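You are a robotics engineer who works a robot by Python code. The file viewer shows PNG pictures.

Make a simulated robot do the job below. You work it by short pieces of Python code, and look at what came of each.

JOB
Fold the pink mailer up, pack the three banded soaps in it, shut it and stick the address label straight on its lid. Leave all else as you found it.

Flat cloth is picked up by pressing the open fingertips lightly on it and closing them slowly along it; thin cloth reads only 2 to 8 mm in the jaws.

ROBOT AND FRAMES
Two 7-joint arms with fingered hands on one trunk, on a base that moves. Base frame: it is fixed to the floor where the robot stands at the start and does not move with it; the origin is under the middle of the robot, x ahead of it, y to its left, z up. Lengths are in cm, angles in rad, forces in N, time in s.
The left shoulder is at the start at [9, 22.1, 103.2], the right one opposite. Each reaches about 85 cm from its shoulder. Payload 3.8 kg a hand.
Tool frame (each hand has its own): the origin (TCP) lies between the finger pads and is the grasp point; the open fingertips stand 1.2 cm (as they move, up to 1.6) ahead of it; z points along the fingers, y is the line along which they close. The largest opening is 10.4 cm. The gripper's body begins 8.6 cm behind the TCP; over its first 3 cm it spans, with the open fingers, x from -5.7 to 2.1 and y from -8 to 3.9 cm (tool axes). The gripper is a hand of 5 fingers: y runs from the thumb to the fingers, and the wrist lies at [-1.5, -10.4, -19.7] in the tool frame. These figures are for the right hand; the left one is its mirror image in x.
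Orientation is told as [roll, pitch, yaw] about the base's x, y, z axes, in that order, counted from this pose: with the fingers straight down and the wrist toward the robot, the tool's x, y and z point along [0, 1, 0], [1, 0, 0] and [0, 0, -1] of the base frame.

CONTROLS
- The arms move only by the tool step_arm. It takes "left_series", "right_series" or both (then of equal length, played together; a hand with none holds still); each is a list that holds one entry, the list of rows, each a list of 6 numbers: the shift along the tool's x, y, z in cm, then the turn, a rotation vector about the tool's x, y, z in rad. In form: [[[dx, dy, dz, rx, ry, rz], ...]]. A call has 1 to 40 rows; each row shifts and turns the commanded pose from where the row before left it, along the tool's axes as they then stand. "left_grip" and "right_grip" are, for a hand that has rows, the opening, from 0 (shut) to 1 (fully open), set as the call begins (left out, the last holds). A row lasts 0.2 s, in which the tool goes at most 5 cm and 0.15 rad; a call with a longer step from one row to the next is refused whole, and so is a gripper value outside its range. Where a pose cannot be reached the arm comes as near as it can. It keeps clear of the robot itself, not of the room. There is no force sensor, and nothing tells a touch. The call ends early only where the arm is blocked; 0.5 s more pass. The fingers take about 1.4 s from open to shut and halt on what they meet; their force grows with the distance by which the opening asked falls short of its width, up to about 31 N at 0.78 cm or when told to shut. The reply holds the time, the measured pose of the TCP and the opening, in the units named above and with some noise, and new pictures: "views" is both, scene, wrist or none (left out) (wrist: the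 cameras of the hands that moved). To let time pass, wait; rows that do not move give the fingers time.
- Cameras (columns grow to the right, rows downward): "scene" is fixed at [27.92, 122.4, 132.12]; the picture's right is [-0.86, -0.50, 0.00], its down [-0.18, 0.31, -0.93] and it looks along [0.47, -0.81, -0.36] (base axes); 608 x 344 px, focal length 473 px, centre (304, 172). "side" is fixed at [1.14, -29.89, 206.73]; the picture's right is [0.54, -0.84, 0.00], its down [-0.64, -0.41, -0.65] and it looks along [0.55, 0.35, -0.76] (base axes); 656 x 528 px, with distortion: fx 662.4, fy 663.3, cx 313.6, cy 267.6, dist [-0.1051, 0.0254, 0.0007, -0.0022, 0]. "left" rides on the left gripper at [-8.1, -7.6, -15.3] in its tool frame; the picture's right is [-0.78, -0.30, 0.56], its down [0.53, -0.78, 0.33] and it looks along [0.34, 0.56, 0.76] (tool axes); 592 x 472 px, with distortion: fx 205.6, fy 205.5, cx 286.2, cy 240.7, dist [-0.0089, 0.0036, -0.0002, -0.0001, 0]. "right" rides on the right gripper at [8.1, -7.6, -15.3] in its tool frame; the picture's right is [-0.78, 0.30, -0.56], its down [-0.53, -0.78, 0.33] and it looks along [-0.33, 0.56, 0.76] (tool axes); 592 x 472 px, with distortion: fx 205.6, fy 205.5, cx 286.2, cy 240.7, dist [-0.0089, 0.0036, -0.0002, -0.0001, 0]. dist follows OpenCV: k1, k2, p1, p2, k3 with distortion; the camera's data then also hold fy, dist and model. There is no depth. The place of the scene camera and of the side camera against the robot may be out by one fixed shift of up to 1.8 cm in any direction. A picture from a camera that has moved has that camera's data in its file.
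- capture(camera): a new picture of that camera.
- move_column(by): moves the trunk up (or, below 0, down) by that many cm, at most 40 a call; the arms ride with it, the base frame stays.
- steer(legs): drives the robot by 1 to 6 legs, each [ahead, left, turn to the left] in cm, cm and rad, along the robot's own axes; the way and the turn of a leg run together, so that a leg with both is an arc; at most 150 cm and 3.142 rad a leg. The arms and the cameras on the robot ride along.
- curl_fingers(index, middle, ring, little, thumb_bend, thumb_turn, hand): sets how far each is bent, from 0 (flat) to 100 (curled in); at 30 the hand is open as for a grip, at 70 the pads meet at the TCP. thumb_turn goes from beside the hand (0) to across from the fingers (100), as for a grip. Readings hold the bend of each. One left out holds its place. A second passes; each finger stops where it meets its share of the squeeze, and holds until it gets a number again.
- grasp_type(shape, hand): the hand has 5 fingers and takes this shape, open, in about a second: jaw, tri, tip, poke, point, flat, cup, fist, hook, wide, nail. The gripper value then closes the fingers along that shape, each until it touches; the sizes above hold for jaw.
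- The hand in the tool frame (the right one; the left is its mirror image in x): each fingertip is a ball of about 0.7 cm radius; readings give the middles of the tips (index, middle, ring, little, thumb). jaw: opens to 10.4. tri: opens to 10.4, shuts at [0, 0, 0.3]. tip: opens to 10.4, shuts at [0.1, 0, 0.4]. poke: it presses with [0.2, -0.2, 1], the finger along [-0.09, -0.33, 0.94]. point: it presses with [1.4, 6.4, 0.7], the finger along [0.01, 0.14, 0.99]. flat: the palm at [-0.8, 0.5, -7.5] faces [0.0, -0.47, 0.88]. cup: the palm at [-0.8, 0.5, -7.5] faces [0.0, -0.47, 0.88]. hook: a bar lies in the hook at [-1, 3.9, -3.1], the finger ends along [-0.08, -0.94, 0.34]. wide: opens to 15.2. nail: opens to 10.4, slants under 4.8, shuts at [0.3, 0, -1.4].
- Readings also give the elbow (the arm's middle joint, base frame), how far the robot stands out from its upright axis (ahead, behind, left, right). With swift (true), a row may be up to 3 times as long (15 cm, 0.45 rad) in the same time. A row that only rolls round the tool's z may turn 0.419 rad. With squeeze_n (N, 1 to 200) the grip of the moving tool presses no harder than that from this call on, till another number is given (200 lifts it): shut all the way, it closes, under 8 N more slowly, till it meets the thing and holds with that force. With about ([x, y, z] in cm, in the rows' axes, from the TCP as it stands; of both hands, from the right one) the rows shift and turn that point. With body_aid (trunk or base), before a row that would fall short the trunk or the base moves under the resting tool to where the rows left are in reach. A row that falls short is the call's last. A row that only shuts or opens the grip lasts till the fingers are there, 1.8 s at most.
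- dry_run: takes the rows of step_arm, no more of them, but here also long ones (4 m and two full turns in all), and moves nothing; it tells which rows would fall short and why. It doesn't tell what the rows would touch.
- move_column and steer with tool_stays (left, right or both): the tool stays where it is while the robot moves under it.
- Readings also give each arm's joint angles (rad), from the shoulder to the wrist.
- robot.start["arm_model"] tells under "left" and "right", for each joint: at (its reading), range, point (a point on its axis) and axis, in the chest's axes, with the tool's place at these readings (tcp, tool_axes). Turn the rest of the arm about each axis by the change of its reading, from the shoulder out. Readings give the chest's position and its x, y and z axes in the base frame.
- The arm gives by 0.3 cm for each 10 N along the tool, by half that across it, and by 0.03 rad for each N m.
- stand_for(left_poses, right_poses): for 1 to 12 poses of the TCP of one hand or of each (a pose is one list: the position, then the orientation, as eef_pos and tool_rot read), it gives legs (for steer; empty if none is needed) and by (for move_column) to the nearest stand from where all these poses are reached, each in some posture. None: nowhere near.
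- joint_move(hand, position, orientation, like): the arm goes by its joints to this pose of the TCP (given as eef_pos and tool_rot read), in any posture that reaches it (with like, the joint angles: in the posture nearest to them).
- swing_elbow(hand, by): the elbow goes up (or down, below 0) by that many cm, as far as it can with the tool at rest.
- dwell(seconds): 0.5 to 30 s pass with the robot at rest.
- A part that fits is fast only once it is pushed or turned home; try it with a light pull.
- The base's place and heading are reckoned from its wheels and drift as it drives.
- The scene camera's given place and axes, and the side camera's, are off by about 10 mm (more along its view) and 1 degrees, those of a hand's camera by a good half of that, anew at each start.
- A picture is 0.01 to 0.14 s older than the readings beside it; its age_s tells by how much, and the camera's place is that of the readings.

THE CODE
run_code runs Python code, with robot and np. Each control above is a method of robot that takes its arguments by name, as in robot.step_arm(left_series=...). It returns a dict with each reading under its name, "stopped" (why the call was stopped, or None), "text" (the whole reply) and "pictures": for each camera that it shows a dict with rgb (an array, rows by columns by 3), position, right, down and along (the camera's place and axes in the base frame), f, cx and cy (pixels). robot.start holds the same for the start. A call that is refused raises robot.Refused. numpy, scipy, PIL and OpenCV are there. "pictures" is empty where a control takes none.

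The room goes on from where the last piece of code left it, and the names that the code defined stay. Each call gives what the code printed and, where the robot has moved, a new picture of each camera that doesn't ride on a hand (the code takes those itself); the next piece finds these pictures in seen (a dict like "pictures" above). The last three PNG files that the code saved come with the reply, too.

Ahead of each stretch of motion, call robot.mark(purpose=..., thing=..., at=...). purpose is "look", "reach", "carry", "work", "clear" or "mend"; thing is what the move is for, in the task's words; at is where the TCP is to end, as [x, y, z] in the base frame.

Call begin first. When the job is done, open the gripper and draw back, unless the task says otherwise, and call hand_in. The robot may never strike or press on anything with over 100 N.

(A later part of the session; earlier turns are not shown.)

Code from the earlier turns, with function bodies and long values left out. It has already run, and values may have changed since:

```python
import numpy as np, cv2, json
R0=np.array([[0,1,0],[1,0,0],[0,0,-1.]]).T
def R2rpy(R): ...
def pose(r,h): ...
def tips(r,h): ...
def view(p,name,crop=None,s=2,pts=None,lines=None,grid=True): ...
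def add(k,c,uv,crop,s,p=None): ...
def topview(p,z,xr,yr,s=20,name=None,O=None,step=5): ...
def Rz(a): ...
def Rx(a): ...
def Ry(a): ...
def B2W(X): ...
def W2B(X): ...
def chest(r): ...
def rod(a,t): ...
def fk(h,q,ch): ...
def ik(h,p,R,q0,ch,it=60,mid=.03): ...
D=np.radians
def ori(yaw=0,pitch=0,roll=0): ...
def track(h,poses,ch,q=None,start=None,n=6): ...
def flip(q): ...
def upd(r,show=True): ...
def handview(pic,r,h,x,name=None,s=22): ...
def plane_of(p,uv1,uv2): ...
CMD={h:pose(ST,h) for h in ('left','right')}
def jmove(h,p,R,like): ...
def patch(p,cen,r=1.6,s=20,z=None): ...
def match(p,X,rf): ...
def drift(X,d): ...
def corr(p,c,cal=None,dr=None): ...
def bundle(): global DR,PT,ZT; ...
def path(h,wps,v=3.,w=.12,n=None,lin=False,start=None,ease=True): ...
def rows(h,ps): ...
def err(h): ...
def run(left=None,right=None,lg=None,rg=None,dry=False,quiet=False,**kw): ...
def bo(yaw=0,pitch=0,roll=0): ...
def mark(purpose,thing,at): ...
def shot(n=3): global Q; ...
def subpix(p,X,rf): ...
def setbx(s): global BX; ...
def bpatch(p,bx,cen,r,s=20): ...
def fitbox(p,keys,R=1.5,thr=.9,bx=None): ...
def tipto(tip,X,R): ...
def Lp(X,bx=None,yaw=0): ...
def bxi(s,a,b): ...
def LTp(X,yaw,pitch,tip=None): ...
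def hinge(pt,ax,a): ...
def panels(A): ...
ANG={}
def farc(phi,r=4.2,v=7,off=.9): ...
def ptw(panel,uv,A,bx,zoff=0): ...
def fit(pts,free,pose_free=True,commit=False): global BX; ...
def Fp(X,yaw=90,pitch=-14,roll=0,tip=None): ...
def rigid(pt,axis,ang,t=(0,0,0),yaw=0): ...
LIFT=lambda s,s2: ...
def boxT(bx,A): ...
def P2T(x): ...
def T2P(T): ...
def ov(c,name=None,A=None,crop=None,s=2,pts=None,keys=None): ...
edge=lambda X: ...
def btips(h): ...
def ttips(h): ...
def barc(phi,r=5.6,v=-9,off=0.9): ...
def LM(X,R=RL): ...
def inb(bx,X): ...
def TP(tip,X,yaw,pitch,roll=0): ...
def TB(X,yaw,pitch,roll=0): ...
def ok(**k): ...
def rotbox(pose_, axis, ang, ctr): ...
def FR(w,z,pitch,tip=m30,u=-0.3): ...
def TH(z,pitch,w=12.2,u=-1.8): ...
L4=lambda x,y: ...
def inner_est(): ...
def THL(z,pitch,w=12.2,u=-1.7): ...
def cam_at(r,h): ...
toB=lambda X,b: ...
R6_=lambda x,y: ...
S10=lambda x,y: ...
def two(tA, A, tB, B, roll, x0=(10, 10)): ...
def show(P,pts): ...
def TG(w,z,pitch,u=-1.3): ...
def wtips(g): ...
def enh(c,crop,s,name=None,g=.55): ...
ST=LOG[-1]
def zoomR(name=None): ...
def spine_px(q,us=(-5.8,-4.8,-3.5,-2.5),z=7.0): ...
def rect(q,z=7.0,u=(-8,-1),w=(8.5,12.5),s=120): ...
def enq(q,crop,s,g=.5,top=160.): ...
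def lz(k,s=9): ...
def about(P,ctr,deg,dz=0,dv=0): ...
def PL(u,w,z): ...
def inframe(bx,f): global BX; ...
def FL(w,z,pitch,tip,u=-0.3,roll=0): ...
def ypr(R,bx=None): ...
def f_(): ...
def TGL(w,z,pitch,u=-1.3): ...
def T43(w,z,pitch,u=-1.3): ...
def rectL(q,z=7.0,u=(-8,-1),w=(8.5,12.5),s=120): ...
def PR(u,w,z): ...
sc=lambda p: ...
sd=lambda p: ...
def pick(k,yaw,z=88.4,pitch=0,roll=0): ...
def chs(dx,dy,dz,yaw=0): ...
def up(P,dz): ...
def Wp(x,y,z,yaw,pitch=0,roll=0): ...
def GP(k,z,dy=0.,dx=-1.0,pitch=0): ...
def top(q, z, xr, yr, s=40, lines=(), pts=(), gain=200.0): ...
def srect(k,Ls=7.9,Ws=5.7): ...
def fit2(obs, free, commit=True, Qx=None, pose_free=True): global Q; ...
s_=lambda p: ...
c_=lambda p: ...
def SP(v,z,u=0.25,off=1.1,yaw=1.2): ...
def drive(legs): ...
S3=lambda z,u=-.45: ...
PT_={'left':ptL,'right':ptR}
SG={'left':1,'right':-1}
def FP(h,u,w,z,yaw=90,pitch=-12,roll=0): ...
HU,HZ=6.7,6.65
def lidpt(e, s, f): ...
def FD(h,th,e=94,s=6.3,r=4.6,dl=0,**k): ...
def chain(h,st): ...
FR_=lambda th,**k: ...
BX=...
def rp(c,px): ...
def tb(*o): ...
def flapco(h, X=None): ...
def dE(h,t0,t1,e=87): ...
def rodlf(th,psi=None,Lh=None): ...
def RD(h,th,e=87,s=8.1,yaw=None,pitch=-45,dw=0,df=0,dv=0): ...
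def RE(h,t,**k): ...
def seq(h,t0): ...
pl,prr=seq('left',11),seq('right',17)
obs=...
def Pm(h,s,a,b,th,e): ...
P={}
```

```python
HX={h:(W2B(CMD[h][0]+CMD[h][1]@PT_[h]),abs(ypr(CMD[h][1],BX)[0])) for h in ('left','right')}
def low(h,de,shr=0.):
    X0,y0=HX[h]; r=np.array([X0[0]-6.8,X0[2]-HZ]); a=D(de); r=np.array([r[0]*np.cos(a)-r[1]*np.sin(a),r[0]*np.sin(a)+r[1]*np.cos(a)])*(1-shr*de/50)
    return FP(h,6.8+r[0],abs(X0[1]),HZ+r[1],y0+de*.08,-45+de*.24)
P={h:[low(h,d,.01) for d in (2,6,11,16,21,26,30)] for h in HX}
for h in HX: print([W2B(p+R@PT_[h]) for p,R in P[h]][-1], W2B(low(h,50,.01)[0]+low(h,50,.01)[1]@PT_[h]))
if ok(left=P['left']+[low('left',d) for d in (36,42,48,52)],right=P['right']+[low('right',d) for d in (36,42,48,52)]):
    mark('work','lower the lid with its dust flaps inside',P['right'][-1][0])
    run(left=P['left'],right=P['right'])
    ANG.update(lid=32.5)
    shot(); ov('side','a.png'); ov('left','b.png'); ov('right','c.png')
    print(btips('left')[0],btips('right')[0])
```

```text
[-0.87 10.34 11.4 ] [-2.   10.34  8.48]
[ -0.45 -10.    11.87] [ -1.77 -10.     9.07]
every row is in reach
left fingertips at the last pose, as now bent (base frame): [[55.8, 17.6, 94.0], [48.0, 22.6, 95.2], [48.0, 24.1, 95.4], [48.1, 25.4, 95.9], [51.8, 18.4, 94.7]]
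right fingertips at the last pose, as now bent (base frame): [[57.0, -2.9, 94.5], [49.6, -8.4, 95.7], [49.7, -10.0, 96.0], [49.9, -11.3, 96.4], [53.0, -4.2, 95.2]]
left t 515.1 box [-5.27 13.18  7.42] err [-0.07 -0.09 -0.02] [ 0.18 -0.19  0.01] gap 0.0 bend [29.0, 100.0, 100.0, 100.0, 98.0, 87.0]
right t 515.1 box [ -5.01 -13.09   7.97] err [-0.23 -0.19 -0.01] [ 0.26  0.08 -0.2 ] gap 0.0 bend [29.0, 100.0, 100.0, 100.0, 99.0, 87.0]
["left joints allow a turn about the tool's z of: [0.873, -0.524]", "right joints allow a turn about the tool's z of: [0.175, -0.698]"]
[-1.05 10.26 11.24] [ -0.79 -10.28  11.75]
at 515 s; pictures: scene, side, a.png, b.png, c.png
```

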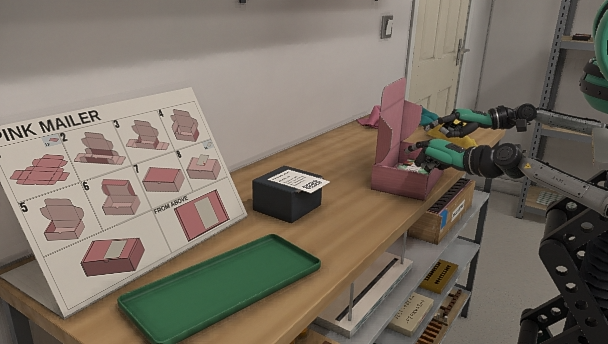

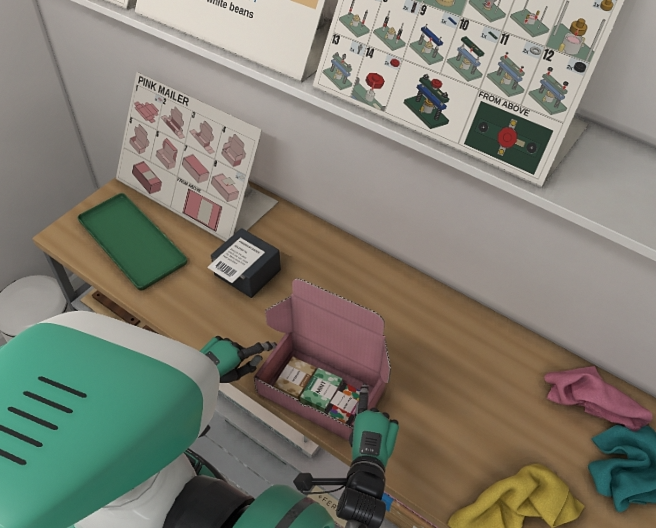

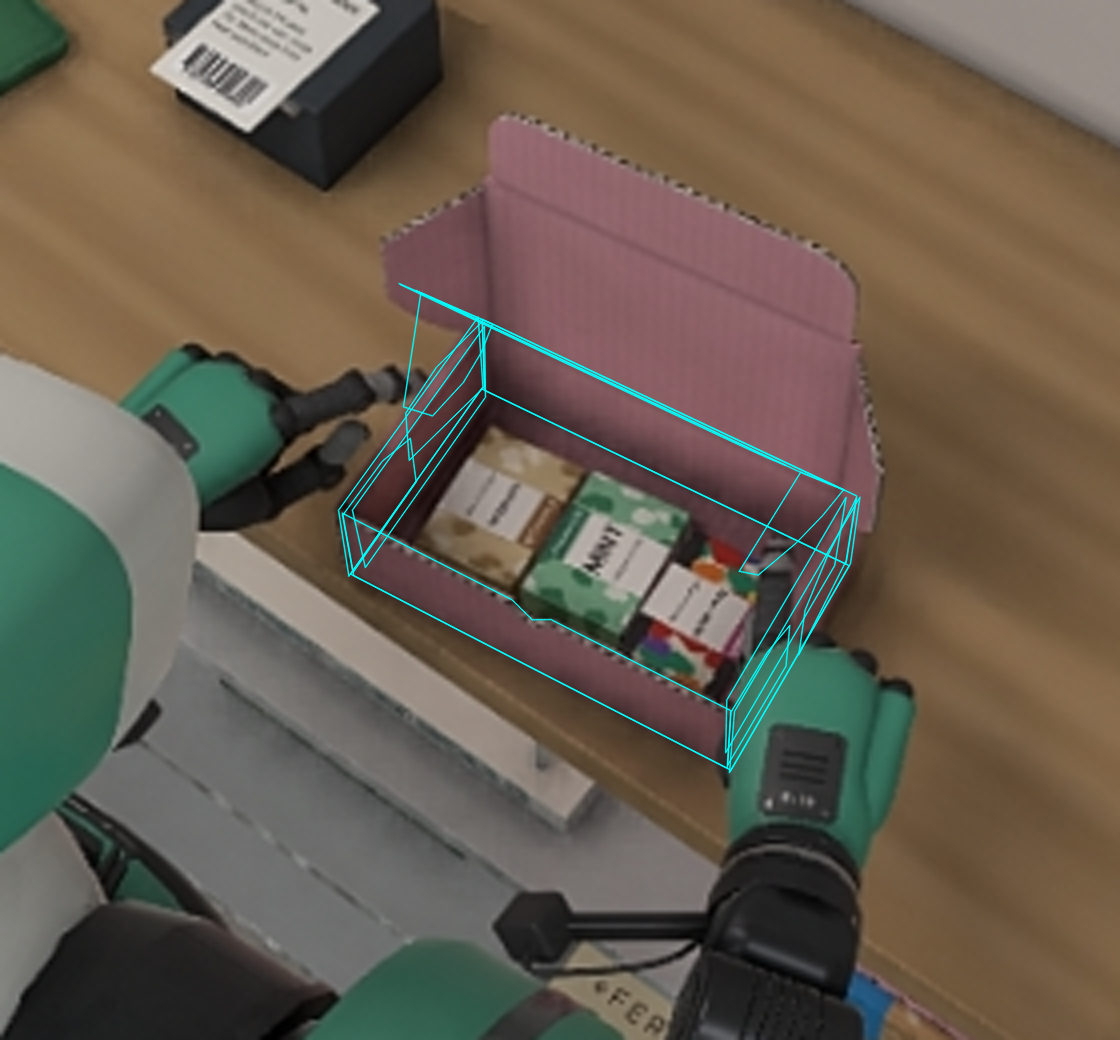

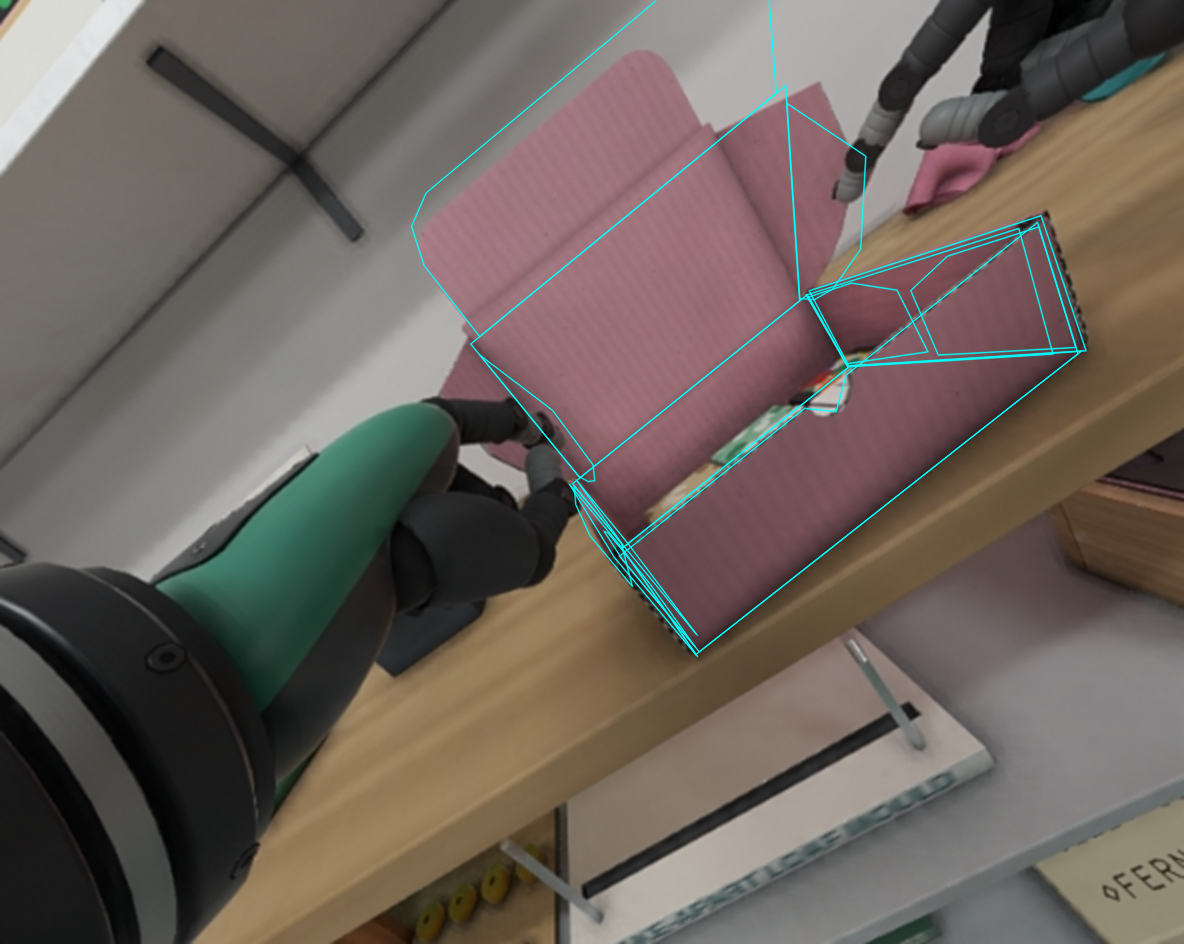

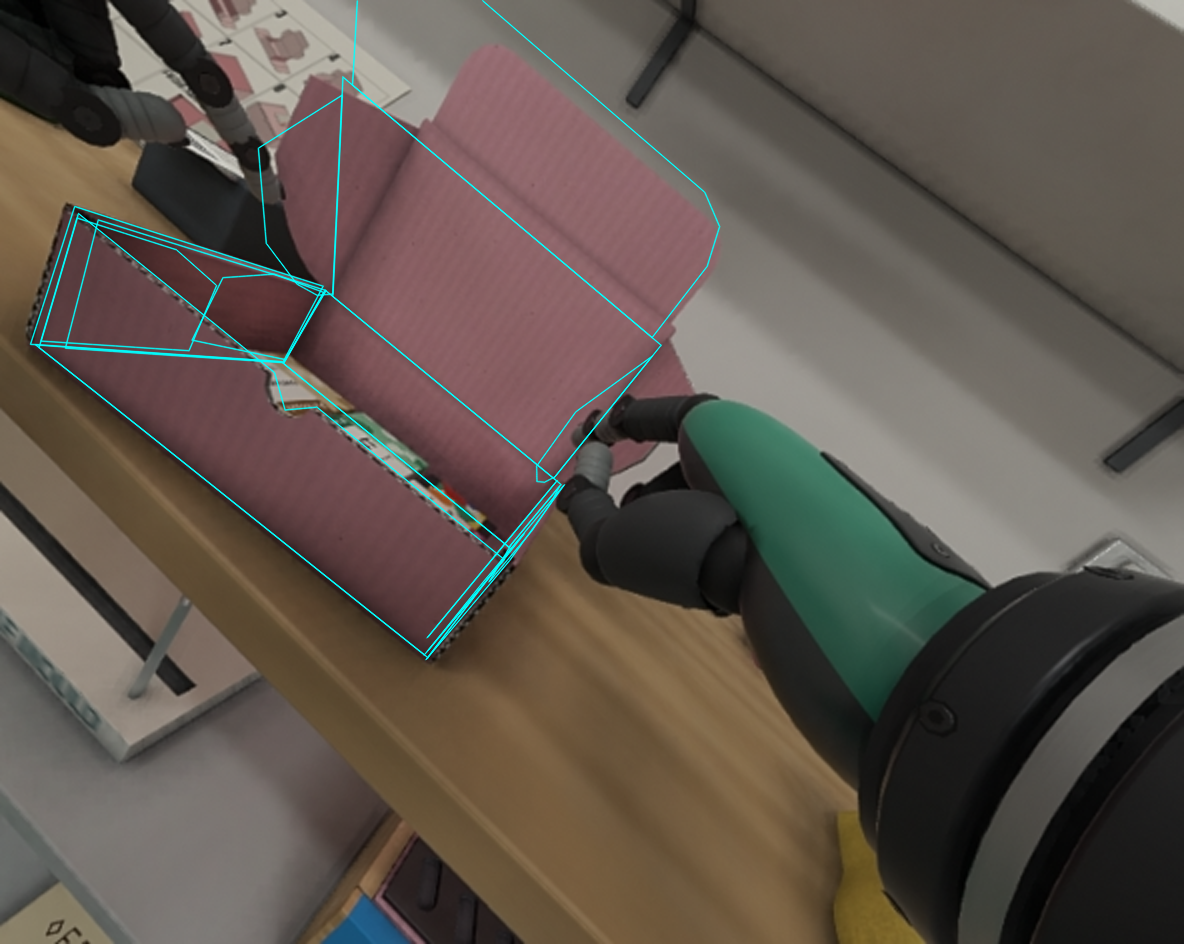

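```python
obs=[('side','dL',(23.4,15.8),(381,241)),('side','dR',(23.4,-15.8),(884,468)),('side','f',(-13.1,11),(340,513)),('side','f',(-13.1,-11),(730,710)),('side','floor',(-6.75,-11.3),(729,770)),('side','lid',(25.95,10.3),(484,180)),('side','lid',(25.95,-10.3),(860,342)),
('left','lid',(25.95,10.3),(463,328)),('left','lid',(25.95,-10.3),(709,124)),('left','dR',(23.4,-15.8),(821,82)),('left','floor',(-6.75,11.1),(693,655)),('left','floor',(-6.75,-11.1),(1084,351)),
('right','dL',(23.4,15.8),(310,75)),('right','dL',(18.85,15.8),(277,158)),('right','lid',(25.95,10.3),(426,121)),('right','lid',(25.95,-10.3),(674,329)),('right','floor',(-6.75,-11.1),(429,660)),('right','floor',(-6.75,11.1),(29,344))]
ANG.update(lid=3,dL=50,dR=50)
fit(obs,['f','lid','dL','dR'],commit=True)
THB={'left':np.array([0,-2.55,.7]),'right':np.array([0,-2.55,.7])}
def RL(h,e,beta=19,alpha=45): s=SG[h]; return Rz(BX['th'])@Ry(D(e-90))@Rz(D(-s*beta))@Rx(D(-s*alpha))@R0
def JT(h,l,f,s=8.6,e=89,tip=None,**k):
    R=RL(h,e,**k); u,z=lidpt(e,s,f); return (B2W([u,SG[h]*(10.3+l),z])-R@(THB[h] if tip is None else tip),R)
def lf(th,a,b=.8): t=D(th); return a*np.cos(t)+b*np.sin(t),a*np.sin(t)-b*np.cos(t)
def slf(X,e):
    du,dz=X[0]-HU,X[2]-HZ; e=D(e); return np.array([-du*np.cos(e)+dz*np.sin(e),abs(X[1])-10.3,-du*np.sin(e)-dz*np.cos(e)])
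for h in ('left','right'):
    p,R=JT(h,*lf(98,3.8)); m=-1 if h=='left' else 1
    print(h,[slf(W2B(p+R@np.array([m*x,y,z])),89) for x,y,z in ((.6,2.5,.8),(-1.1,2.5,.8),(-2.7,2.6,.4),(-4.2,2.6,-1.2),(-1.5,-10.4,-19.7),(8.1,-7.6,-15.3))])
P={}
for h in ('left','right'):
    w1=JT(h,6.2,6.5,s=6.5,tip=PT_[h],beta=19,alpha=12,e=62); w2=JT(h,7,0,s=8.5,tip=PT_[h],alpha=32,e=80); w3=JT(h,8,2.6)
    P[h]=path(h,[w1,w2,w3],v=3,w=.13)
N=max(len(x) for x in P.values()); print(N)
for h in P: print(h,[slf(W2B(p+R@PT_[h]),89) for p,R in P[h]])
fut={h:[JT(h,6,2.7)]+[JT(h,*lf(t,4.4-(t-50)*.012)) for t in range(50,101,10)]+[JT(h,*lf(98,3.8),e=e) for e in range(83,33,-7)] for h in P}
print(ok(left=P['left']+fut['left'],right=P['right']+fut['right']))
```

```text
[58.58  7.42 85.96] 2.38 {'f': np.float64(89.0), 'lid': np.float64(3.1), 'dL': np.float64(50.5), 'dR': np.float64(49.7)} res mm [1.1 5.3 0.8 0.5 2.1 1.2 4.  1.7 1.7 2.5 2.9 1.3 1.9 0.8 1.6 1.7 3.2 1.6]
left [array([ 8.95, -1.85, -0.74]), array([ 7.75, -0.71, -1.13]), array([ 6.9 ,  0.59, -1.69]), array([ 6.97,  2.67, -2.4 ]), array([21.96, 17.46,  6.26]), array([25.64,  7.19,  6.83])]
right [array([ 8.95, -1.85, -0.74]), array([ 7.75, -0.71, -1.13]), array([ 6.9 ,  0.59, -1.69]), array([ 6.97,  2.67, -2.4 ]), array([21.96, 17.46,  6.26]), array([25.64,  7.19,  6.83])]
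11
left [array([4.19, 1.88, 8.05]), array([3.28, 5.06, 8.68]), array([2.83, 6.3 , 8.67]), array([3.6 , 6.7 , 7.65]), array([5.27, 6.94, 5.79]), array([7.12, 7.04, 3.52]), array([8.43, 7.  , 1.24]), array([ 9.27,  6.5 , -1.25]), array([ 9.9 ,  5.33, -4.16]), array([10.13,  4.64, -5.71])]
right [array([4.6 , 1.38, 7.64]), array([3.54, 4.46, 8.49]), array([2.93, 6.14, 8.75]), array([3.08, 6.39, 8.27]), array([4.28, 6.61, 6.91]), array([5.97, 6.79, 4.99]), array([7.57, 6.93, 2.86]), array([8.61, 7.01, 0.8 ]), array([ 9.33,  6.44, -1.55]), array([ 9.88,  5.28, -4.24]), array([10.08,  4.63, -5.65])]
every row is in reach
left fingertips at the last pose, as now bent (base frame): [[59.0, 14.5, 101.9], [54.0, 22.1, 99.3], [54.7, 23.5, 99.0], [55.2, 24.6, 99.1], [55.6, 17.0, 101.0]]
right fingertips at the last pose, as now bent (base frame): [[59.5, 0.0, 101.7], [55.2, -7.8, 99.2], [56.0, -9.1, 99.0], [56.7, -10.3, 98.9], [56.5, -2.7, 100.9]]
True
at 515 s; pictures: scene, side
```

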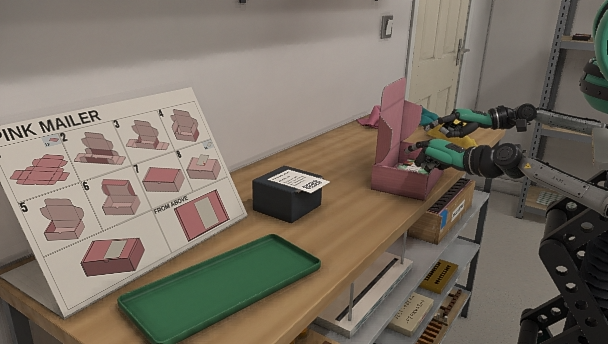

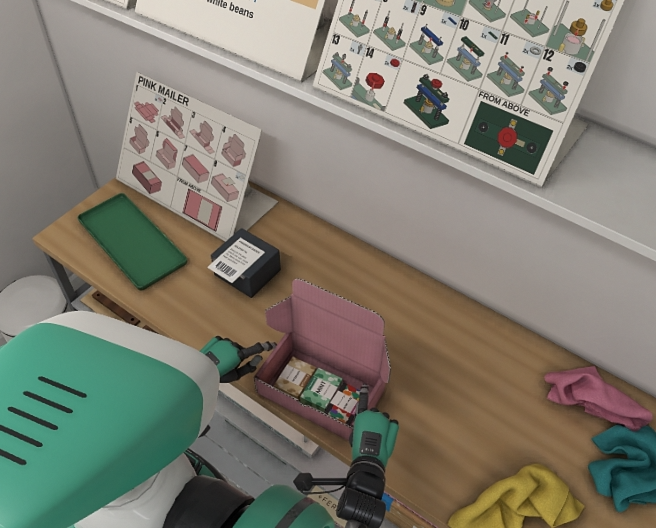

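```python
mark('mend','lid and dust flaps: take them anew, thumbs on the flaps, fingers behind the lid',P['right'][-1][0])
run(left=P['left'],right=P['right'])
upd(robot.grasp_type(shape='jaw',hand='left')); upd(robot.grasp_type(shape='jaw',hand='right'))
shot(); ov('side','a.png'); ov('left','b.png'); ov('right','c.png')
for h in P: print(h,err(h),[slf(X,89) for X in btips(h)])
```

```text
left t 517.8 box [ 6.43 17.79 15.84] err [-0.08 -0.15  0.1 ] [ 0.11 -0.18  0.06] gap 0.0 bend [29.0, 100.0, 100.0, 100.0, 98.0, 87.0]
right t 517.8 box [  6.31 -18.11  15.61] err [-0.19 -0.18 -0.13] [-0.12  0.04  0.04] gap 0.0 bend [28.0, 100.0, 100.0, 100.0, 99.0, 87.0]
["left joints allow a turn about the tool's z of: [1.571, -2.618]", "right joints allow a turn about the tool's z of: [2.443, -1.222]"]
left (array([-0.07, -0.13,  0.08]), array([ 0., -0.,  0.])) [array([ 9.39,  4.98, -5.23]), array([ 8.08,  6.14, -5.62]), array([ 7.2 ,  7.44, -6.2 ]), array([ 7.46,  9.77, -6.67]), array([9.01, 9.27, 5.87])]
right (array([-0.28, -0.09, -0.09]), array([ 0.,  0., -0.])) [array([ 9.23,  5.31, -4.97]), array([ 7.95,  6.44, -4.91]), array([ 6.97,  7.7 , -5.24]), array([ 6.98, 10.07, -5.39]), array([8.95, 9.2 , 5.64])]
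at 520 s; pictures: scene, side, a.png, b.png, c.png
```

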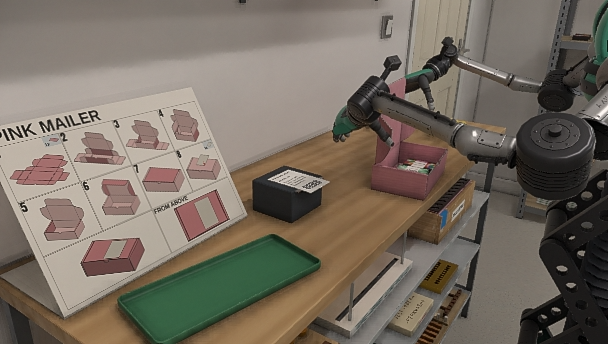

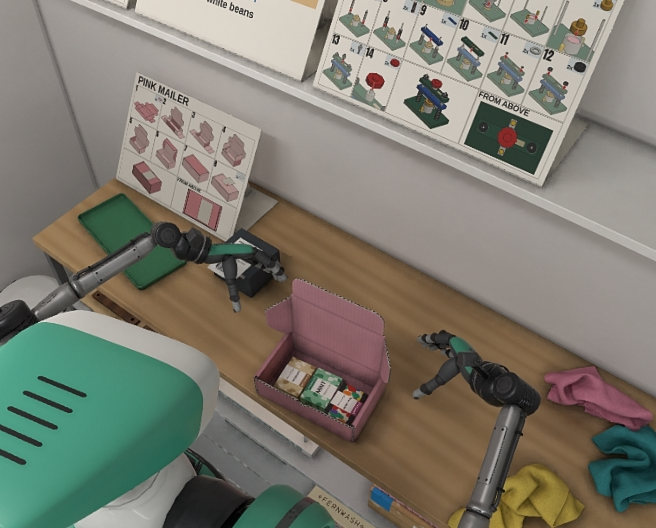

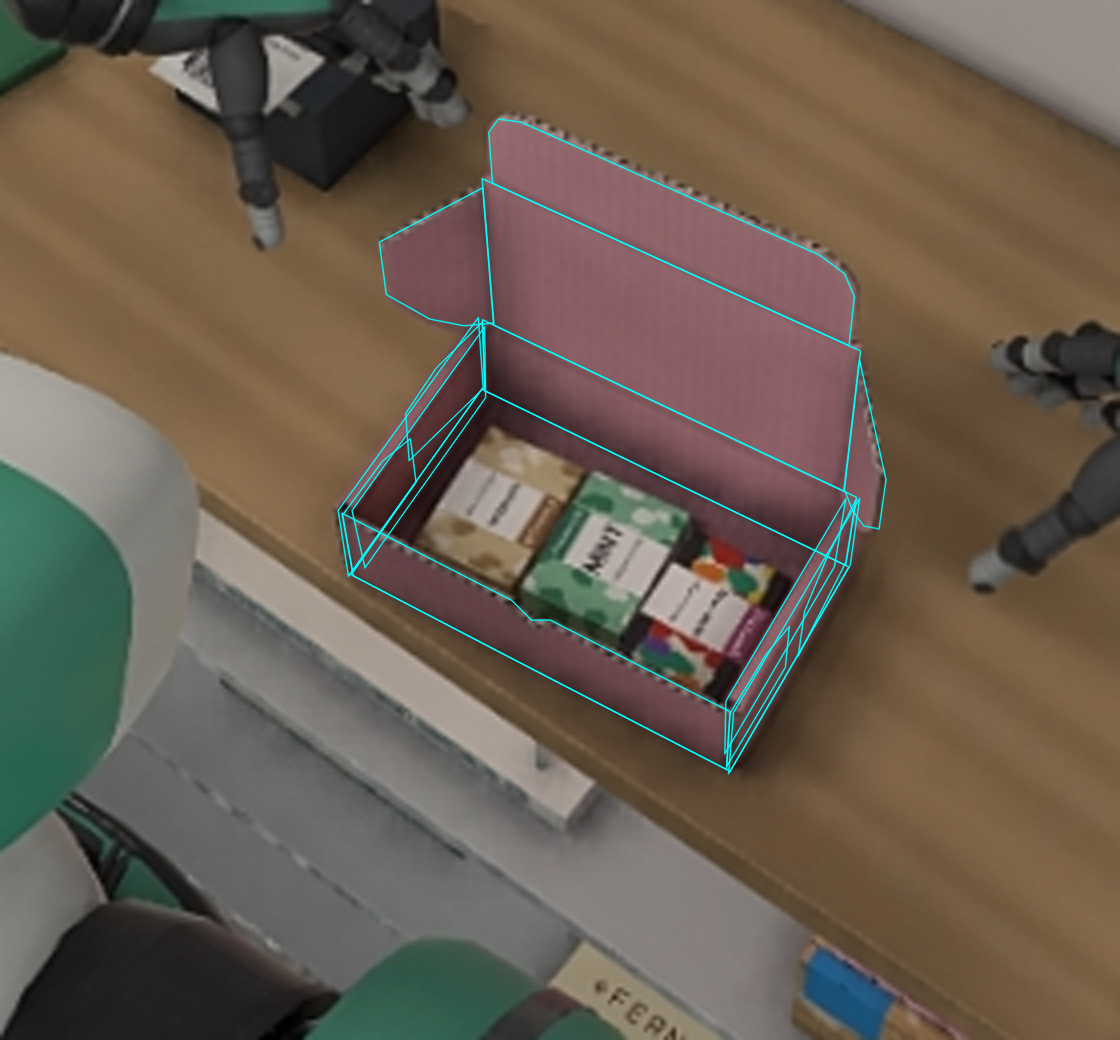

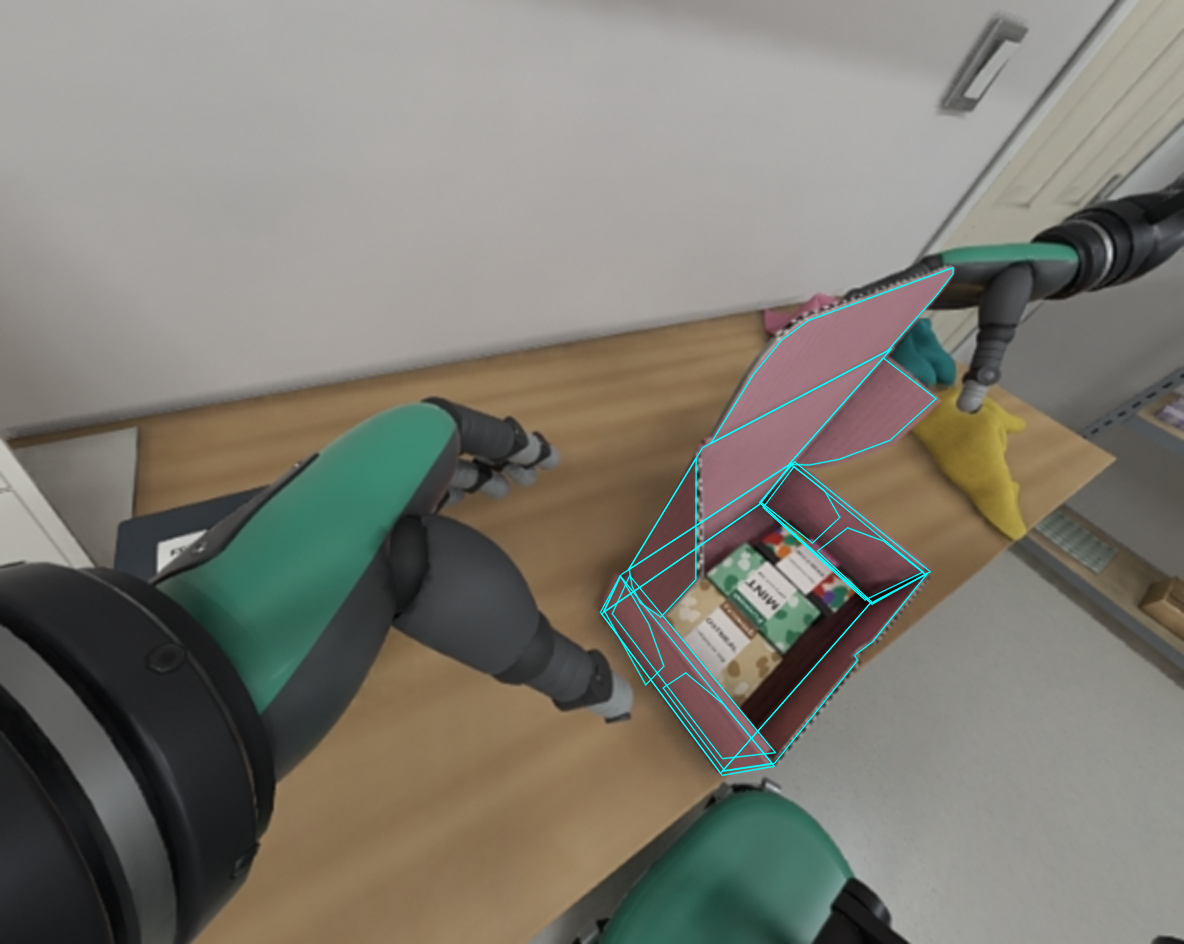

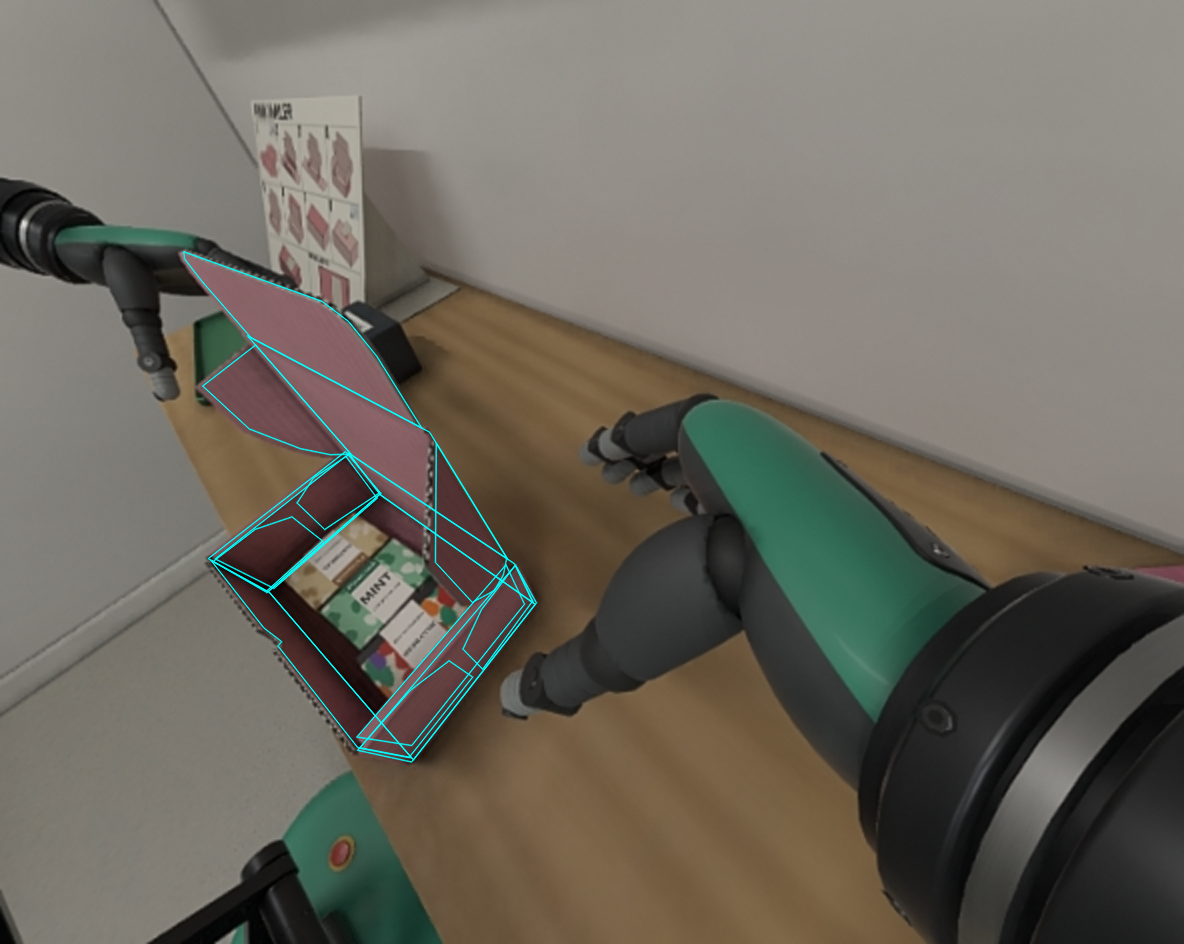

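```python
P={h:path(h,[JT(h,4.9,2.7)],n=5) for h in ('left','right')}
if ok(left=P['left'],right=P['right']):
    mark('reach','dust flaps and lid of the pink mailer',P['right'][-1][0])
    run(left=P['left'],right=P['right'],lg=.346,rg=.346)
    shot(); ov('left','b.png'); ov('right','c.png')
    for h in P: print(h,err(h),[slf(X,89) for X in btips(h)],ST[h+'_fingertips'])
```

```text
every row is in reach
left fingertips at the last pose, as now bent (base frame): [[69.7, 20.1, 102.1], [70.1, 21.2, 100.8], [70.5, 22.6, 99.8], [71.0, 25.0, 100.2], [58.5, 24.0, 101.5]]
right fingertips at the last pose, as now bent (base frame): [[70.6, -4.7, 102.0], [71.2, -5.7, 100.7], [71.8, -6.9, 99.9], [72.2, -9.3, 100.1], [59.8, -9.4, 101.4]]
left t 523.4 box [ 6.35 14.68 15.88] err [-0.06 -0.16  0.14] [ 0.12 -0.13  0.01] gap 3.84 bend [57.0, 57.0, 56.0, 56.0, 54.0, 100.0]
right t 523.4 box [  6.23 -15.13  15.74] err [-0.17 -0.3  -0.  ] [ 0.25  0.19 -0.01] gap 3.77 bend [58.0, 56.0, 56.0, 56.0, 56.0, 100.0]
["left joints allow a turn about the tool's z of: [1.745, -2.793]", "right joints allow a turn about the tool's z of: [2.618, -1.396]"]
left (array([-0.06, -0.16,  0.14]), array([ 0., -0.,  0.])) [array([ 9.36,  2.9 , -1.84]), array([ 8.14,  4.04, -2.2 ]), array([ 7.23,  5.43, -2.75]), array([ 7.08,  7.21, -3.77]), array([9.07, 5.14, 2.98])] [[-0.61, 2.4, 0.43], [1.1, 2.37, 0.46], [2.8, 2.44, 0.05], [4.34, 2.82, -1.27], [-0.02, -2.89, 0.24]]
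right (array([-0.17, -0.3 , -0.  ]), array([ 0.,  0., -0.])) [array([ 9.22,  3.48, -1.65]), array([ 8.03,  4.46, -2.23]), array([ 7.13,  5.73, -2.71]), array([ 7.  ,  7.49, -3.57]), array([8.87, 5.5 , 2.59])] [[0.54, 2.3, 0.36], [-1.09, 2.53, 0.41], [-2.68, 2.57, 0.08], [-4.14, 2.81, -1.21], [-0.08, -2.37, 0.24]]
at 523 s; pictures: scene, side, b.png, c.png
```

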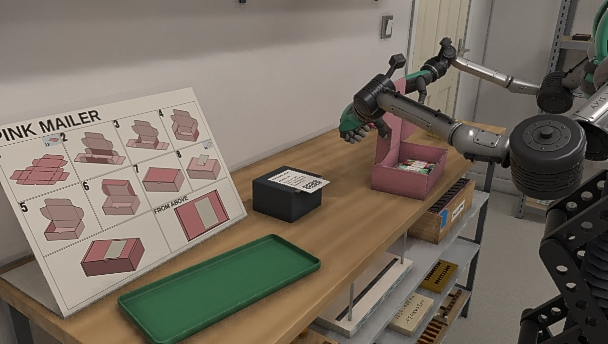

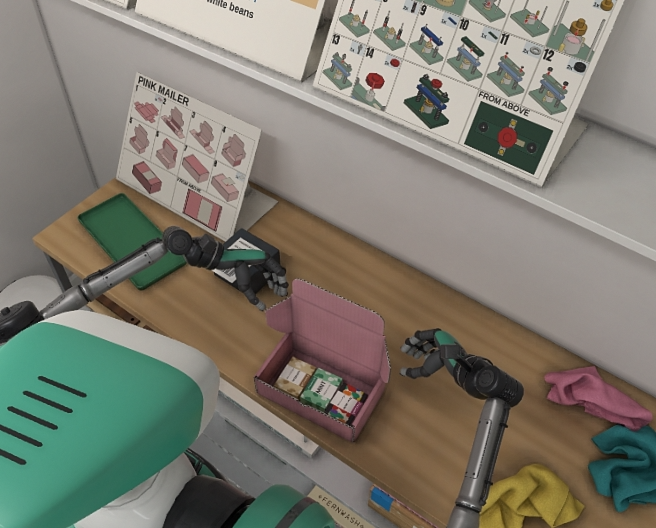

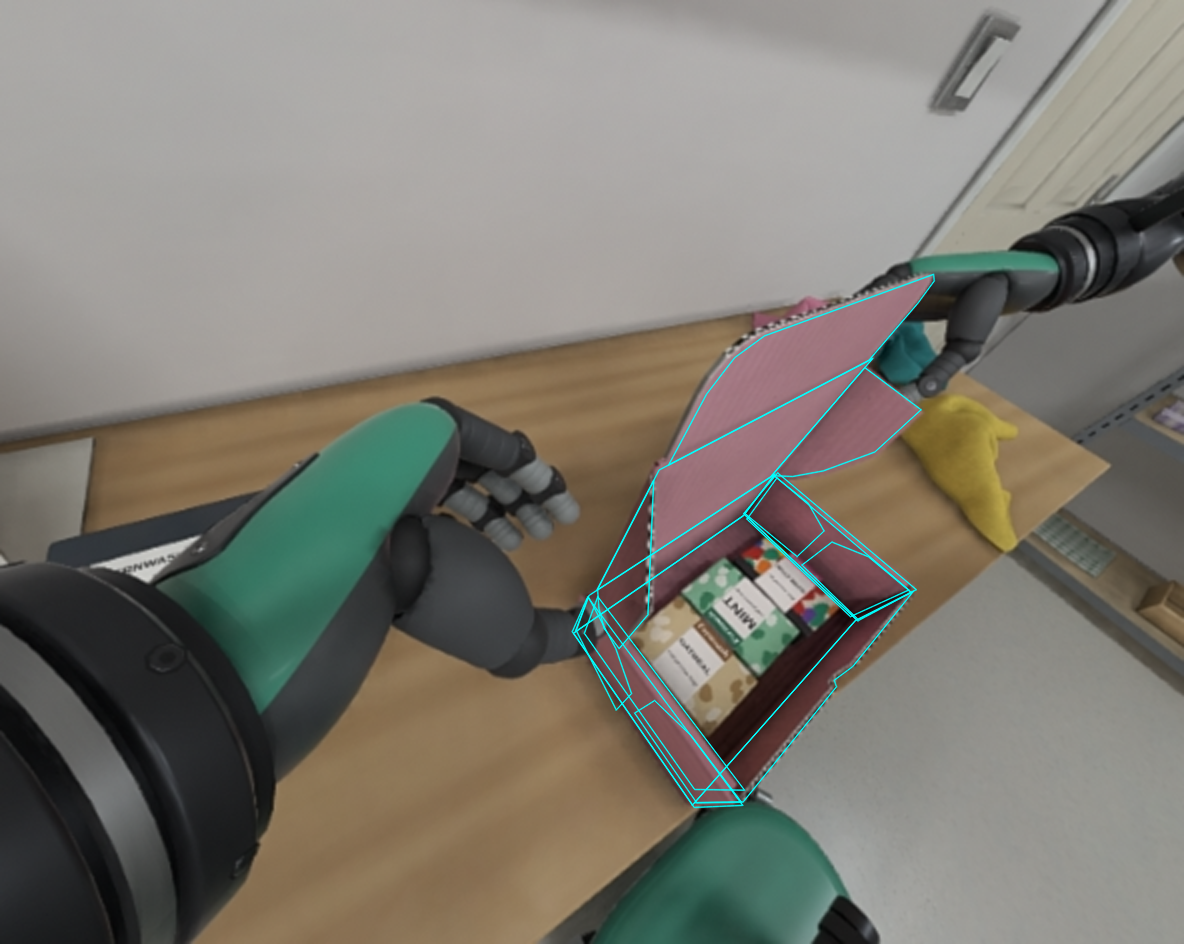

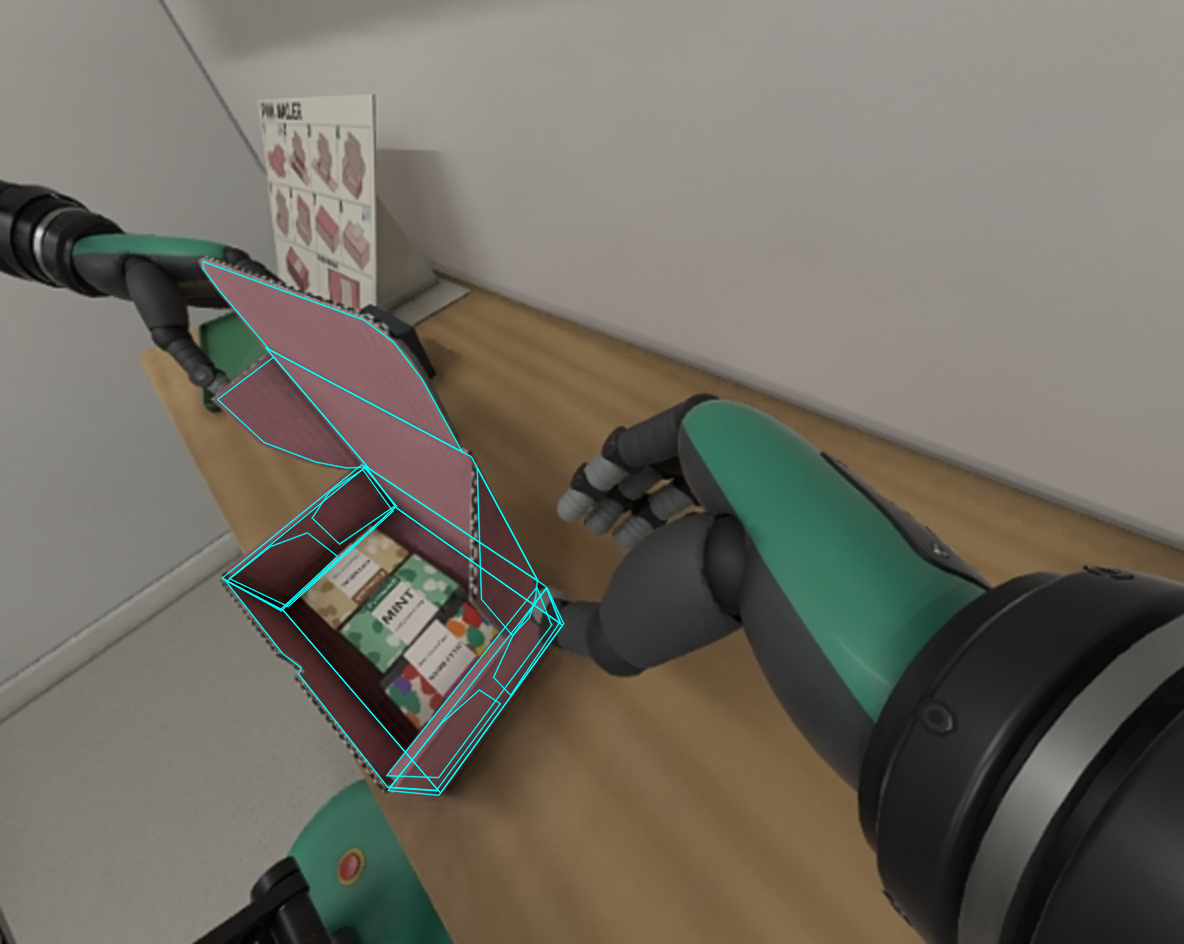

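```python
THB={'left':np.array([0,-2.75,.25]),'right':np.array([0,-2.55,.25])}
OFF={'left':np.array([.08,.15,-.1]),'right':np.array([.18,.27,.05])}
def JX(h,l,f,**k):
    p,R=JT(h,l,f,**k); return (p+OFF[h],R)
def th_l(t): l,f=lf(t,4.2-(t-50)*.011,.82); return l,f-.15
P={h:[JX(h,4.3,2.5),JX(h,3.6,2.5)]+[JX(h,*th_l(t)) for t in (53,62,72,82,91,97,100)] for h in ('left','right')}
if ok(left=P['left'],right=P['right']):
    mark('work','fold the dust flaps in with the thumbs',P['right'][-1][0])
    run(left=P['left'],right=P['right'])
    ANG.update(dL=100,dR=100)
    shot(); ov('side','a.png'); ov('left','b.png'); ov('right','c.png')
    for h in P: print(h,err(h),[slf(X,89) for X in btips(h)],ST[h+'_fingertips'])
```

```text
every row is in reach
left fingertips at the last pose, as now bent (base frame): [[65.9, 16.1, 101.5], [66.3, 17.2, 100.3], [66.8, 18.6, 99.4], [67.6, 20.4, 99.2], [61.0, 18.1, 101.1]]
right fingertips at the last pose, as now bent (base frame): [[66.4, -0.6, 101.6], [67.1, -1.6, 100.4], [67.6, -2.9, 99.5], [68.5, -4.6, 99.3], [62.2, -2.9, 101.2]]
left t 525.7 box [ 5.74  9.77 15.34] err [ 0.04 -0.12  0.03] [ 0.27 -0.23 -0.16] gap 3.75 bend [56.0, 56.0, 57.0, 56.0, 55.0, 100.0]
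right t 525.7 box [ 5.47 -9.78 15.4 ] err [-0.14 -0.23 -0.06] [0.2  0.17 0.05] gap 3.41 bend [56.0, 57.0, 56.0, 56.0, 58.0, 100.0]
["left joints allow a turn about the tool's z of: [1.92, -2.793]", "right joints allow a turn about the tool's z of: [2.618, -1.571]"]
left (array([ 0.04, -0.12,  0.03]), array([ 0., -0., -0.])) [array([ 8.87, -2.1 , -1.31]), array([ 7.66, -0.91, -1.75]), array([ 6.71,  0.51, -2.15]), array([ 6.56,  2.3 , -3.17]), array([8.36, 0.27, 3.4 ])] [[-0.67, 2.51, 0.44], [1.08, 2.54, 0.41], [2.8, 2.44, 0.05], [4.34, 2.82, -1.27], [0.17, -2.71, 0.31]]
right (array([-0.14, -0.23, -0.06]), array([0., 0., 0.])) [array([ 8.88, -2.01, -1.06]), array([ 7.7 , -0.88, -1.44]), array([ 6.81,  0.37, -1.95]), array([ 6.68,  2.13, -2.81]), array([8.49, 0.05, 3.72])] [[0.58, 2.5, 0.42], [-1.1, 2.5, 0.41], [-2.68, 2.57, 0.08], [-4.14, 2.81, -1.21], [0.02, -2.68, 0.43]]
at 526 s; pictures: scene, side, a.png, b.png, c.png
```

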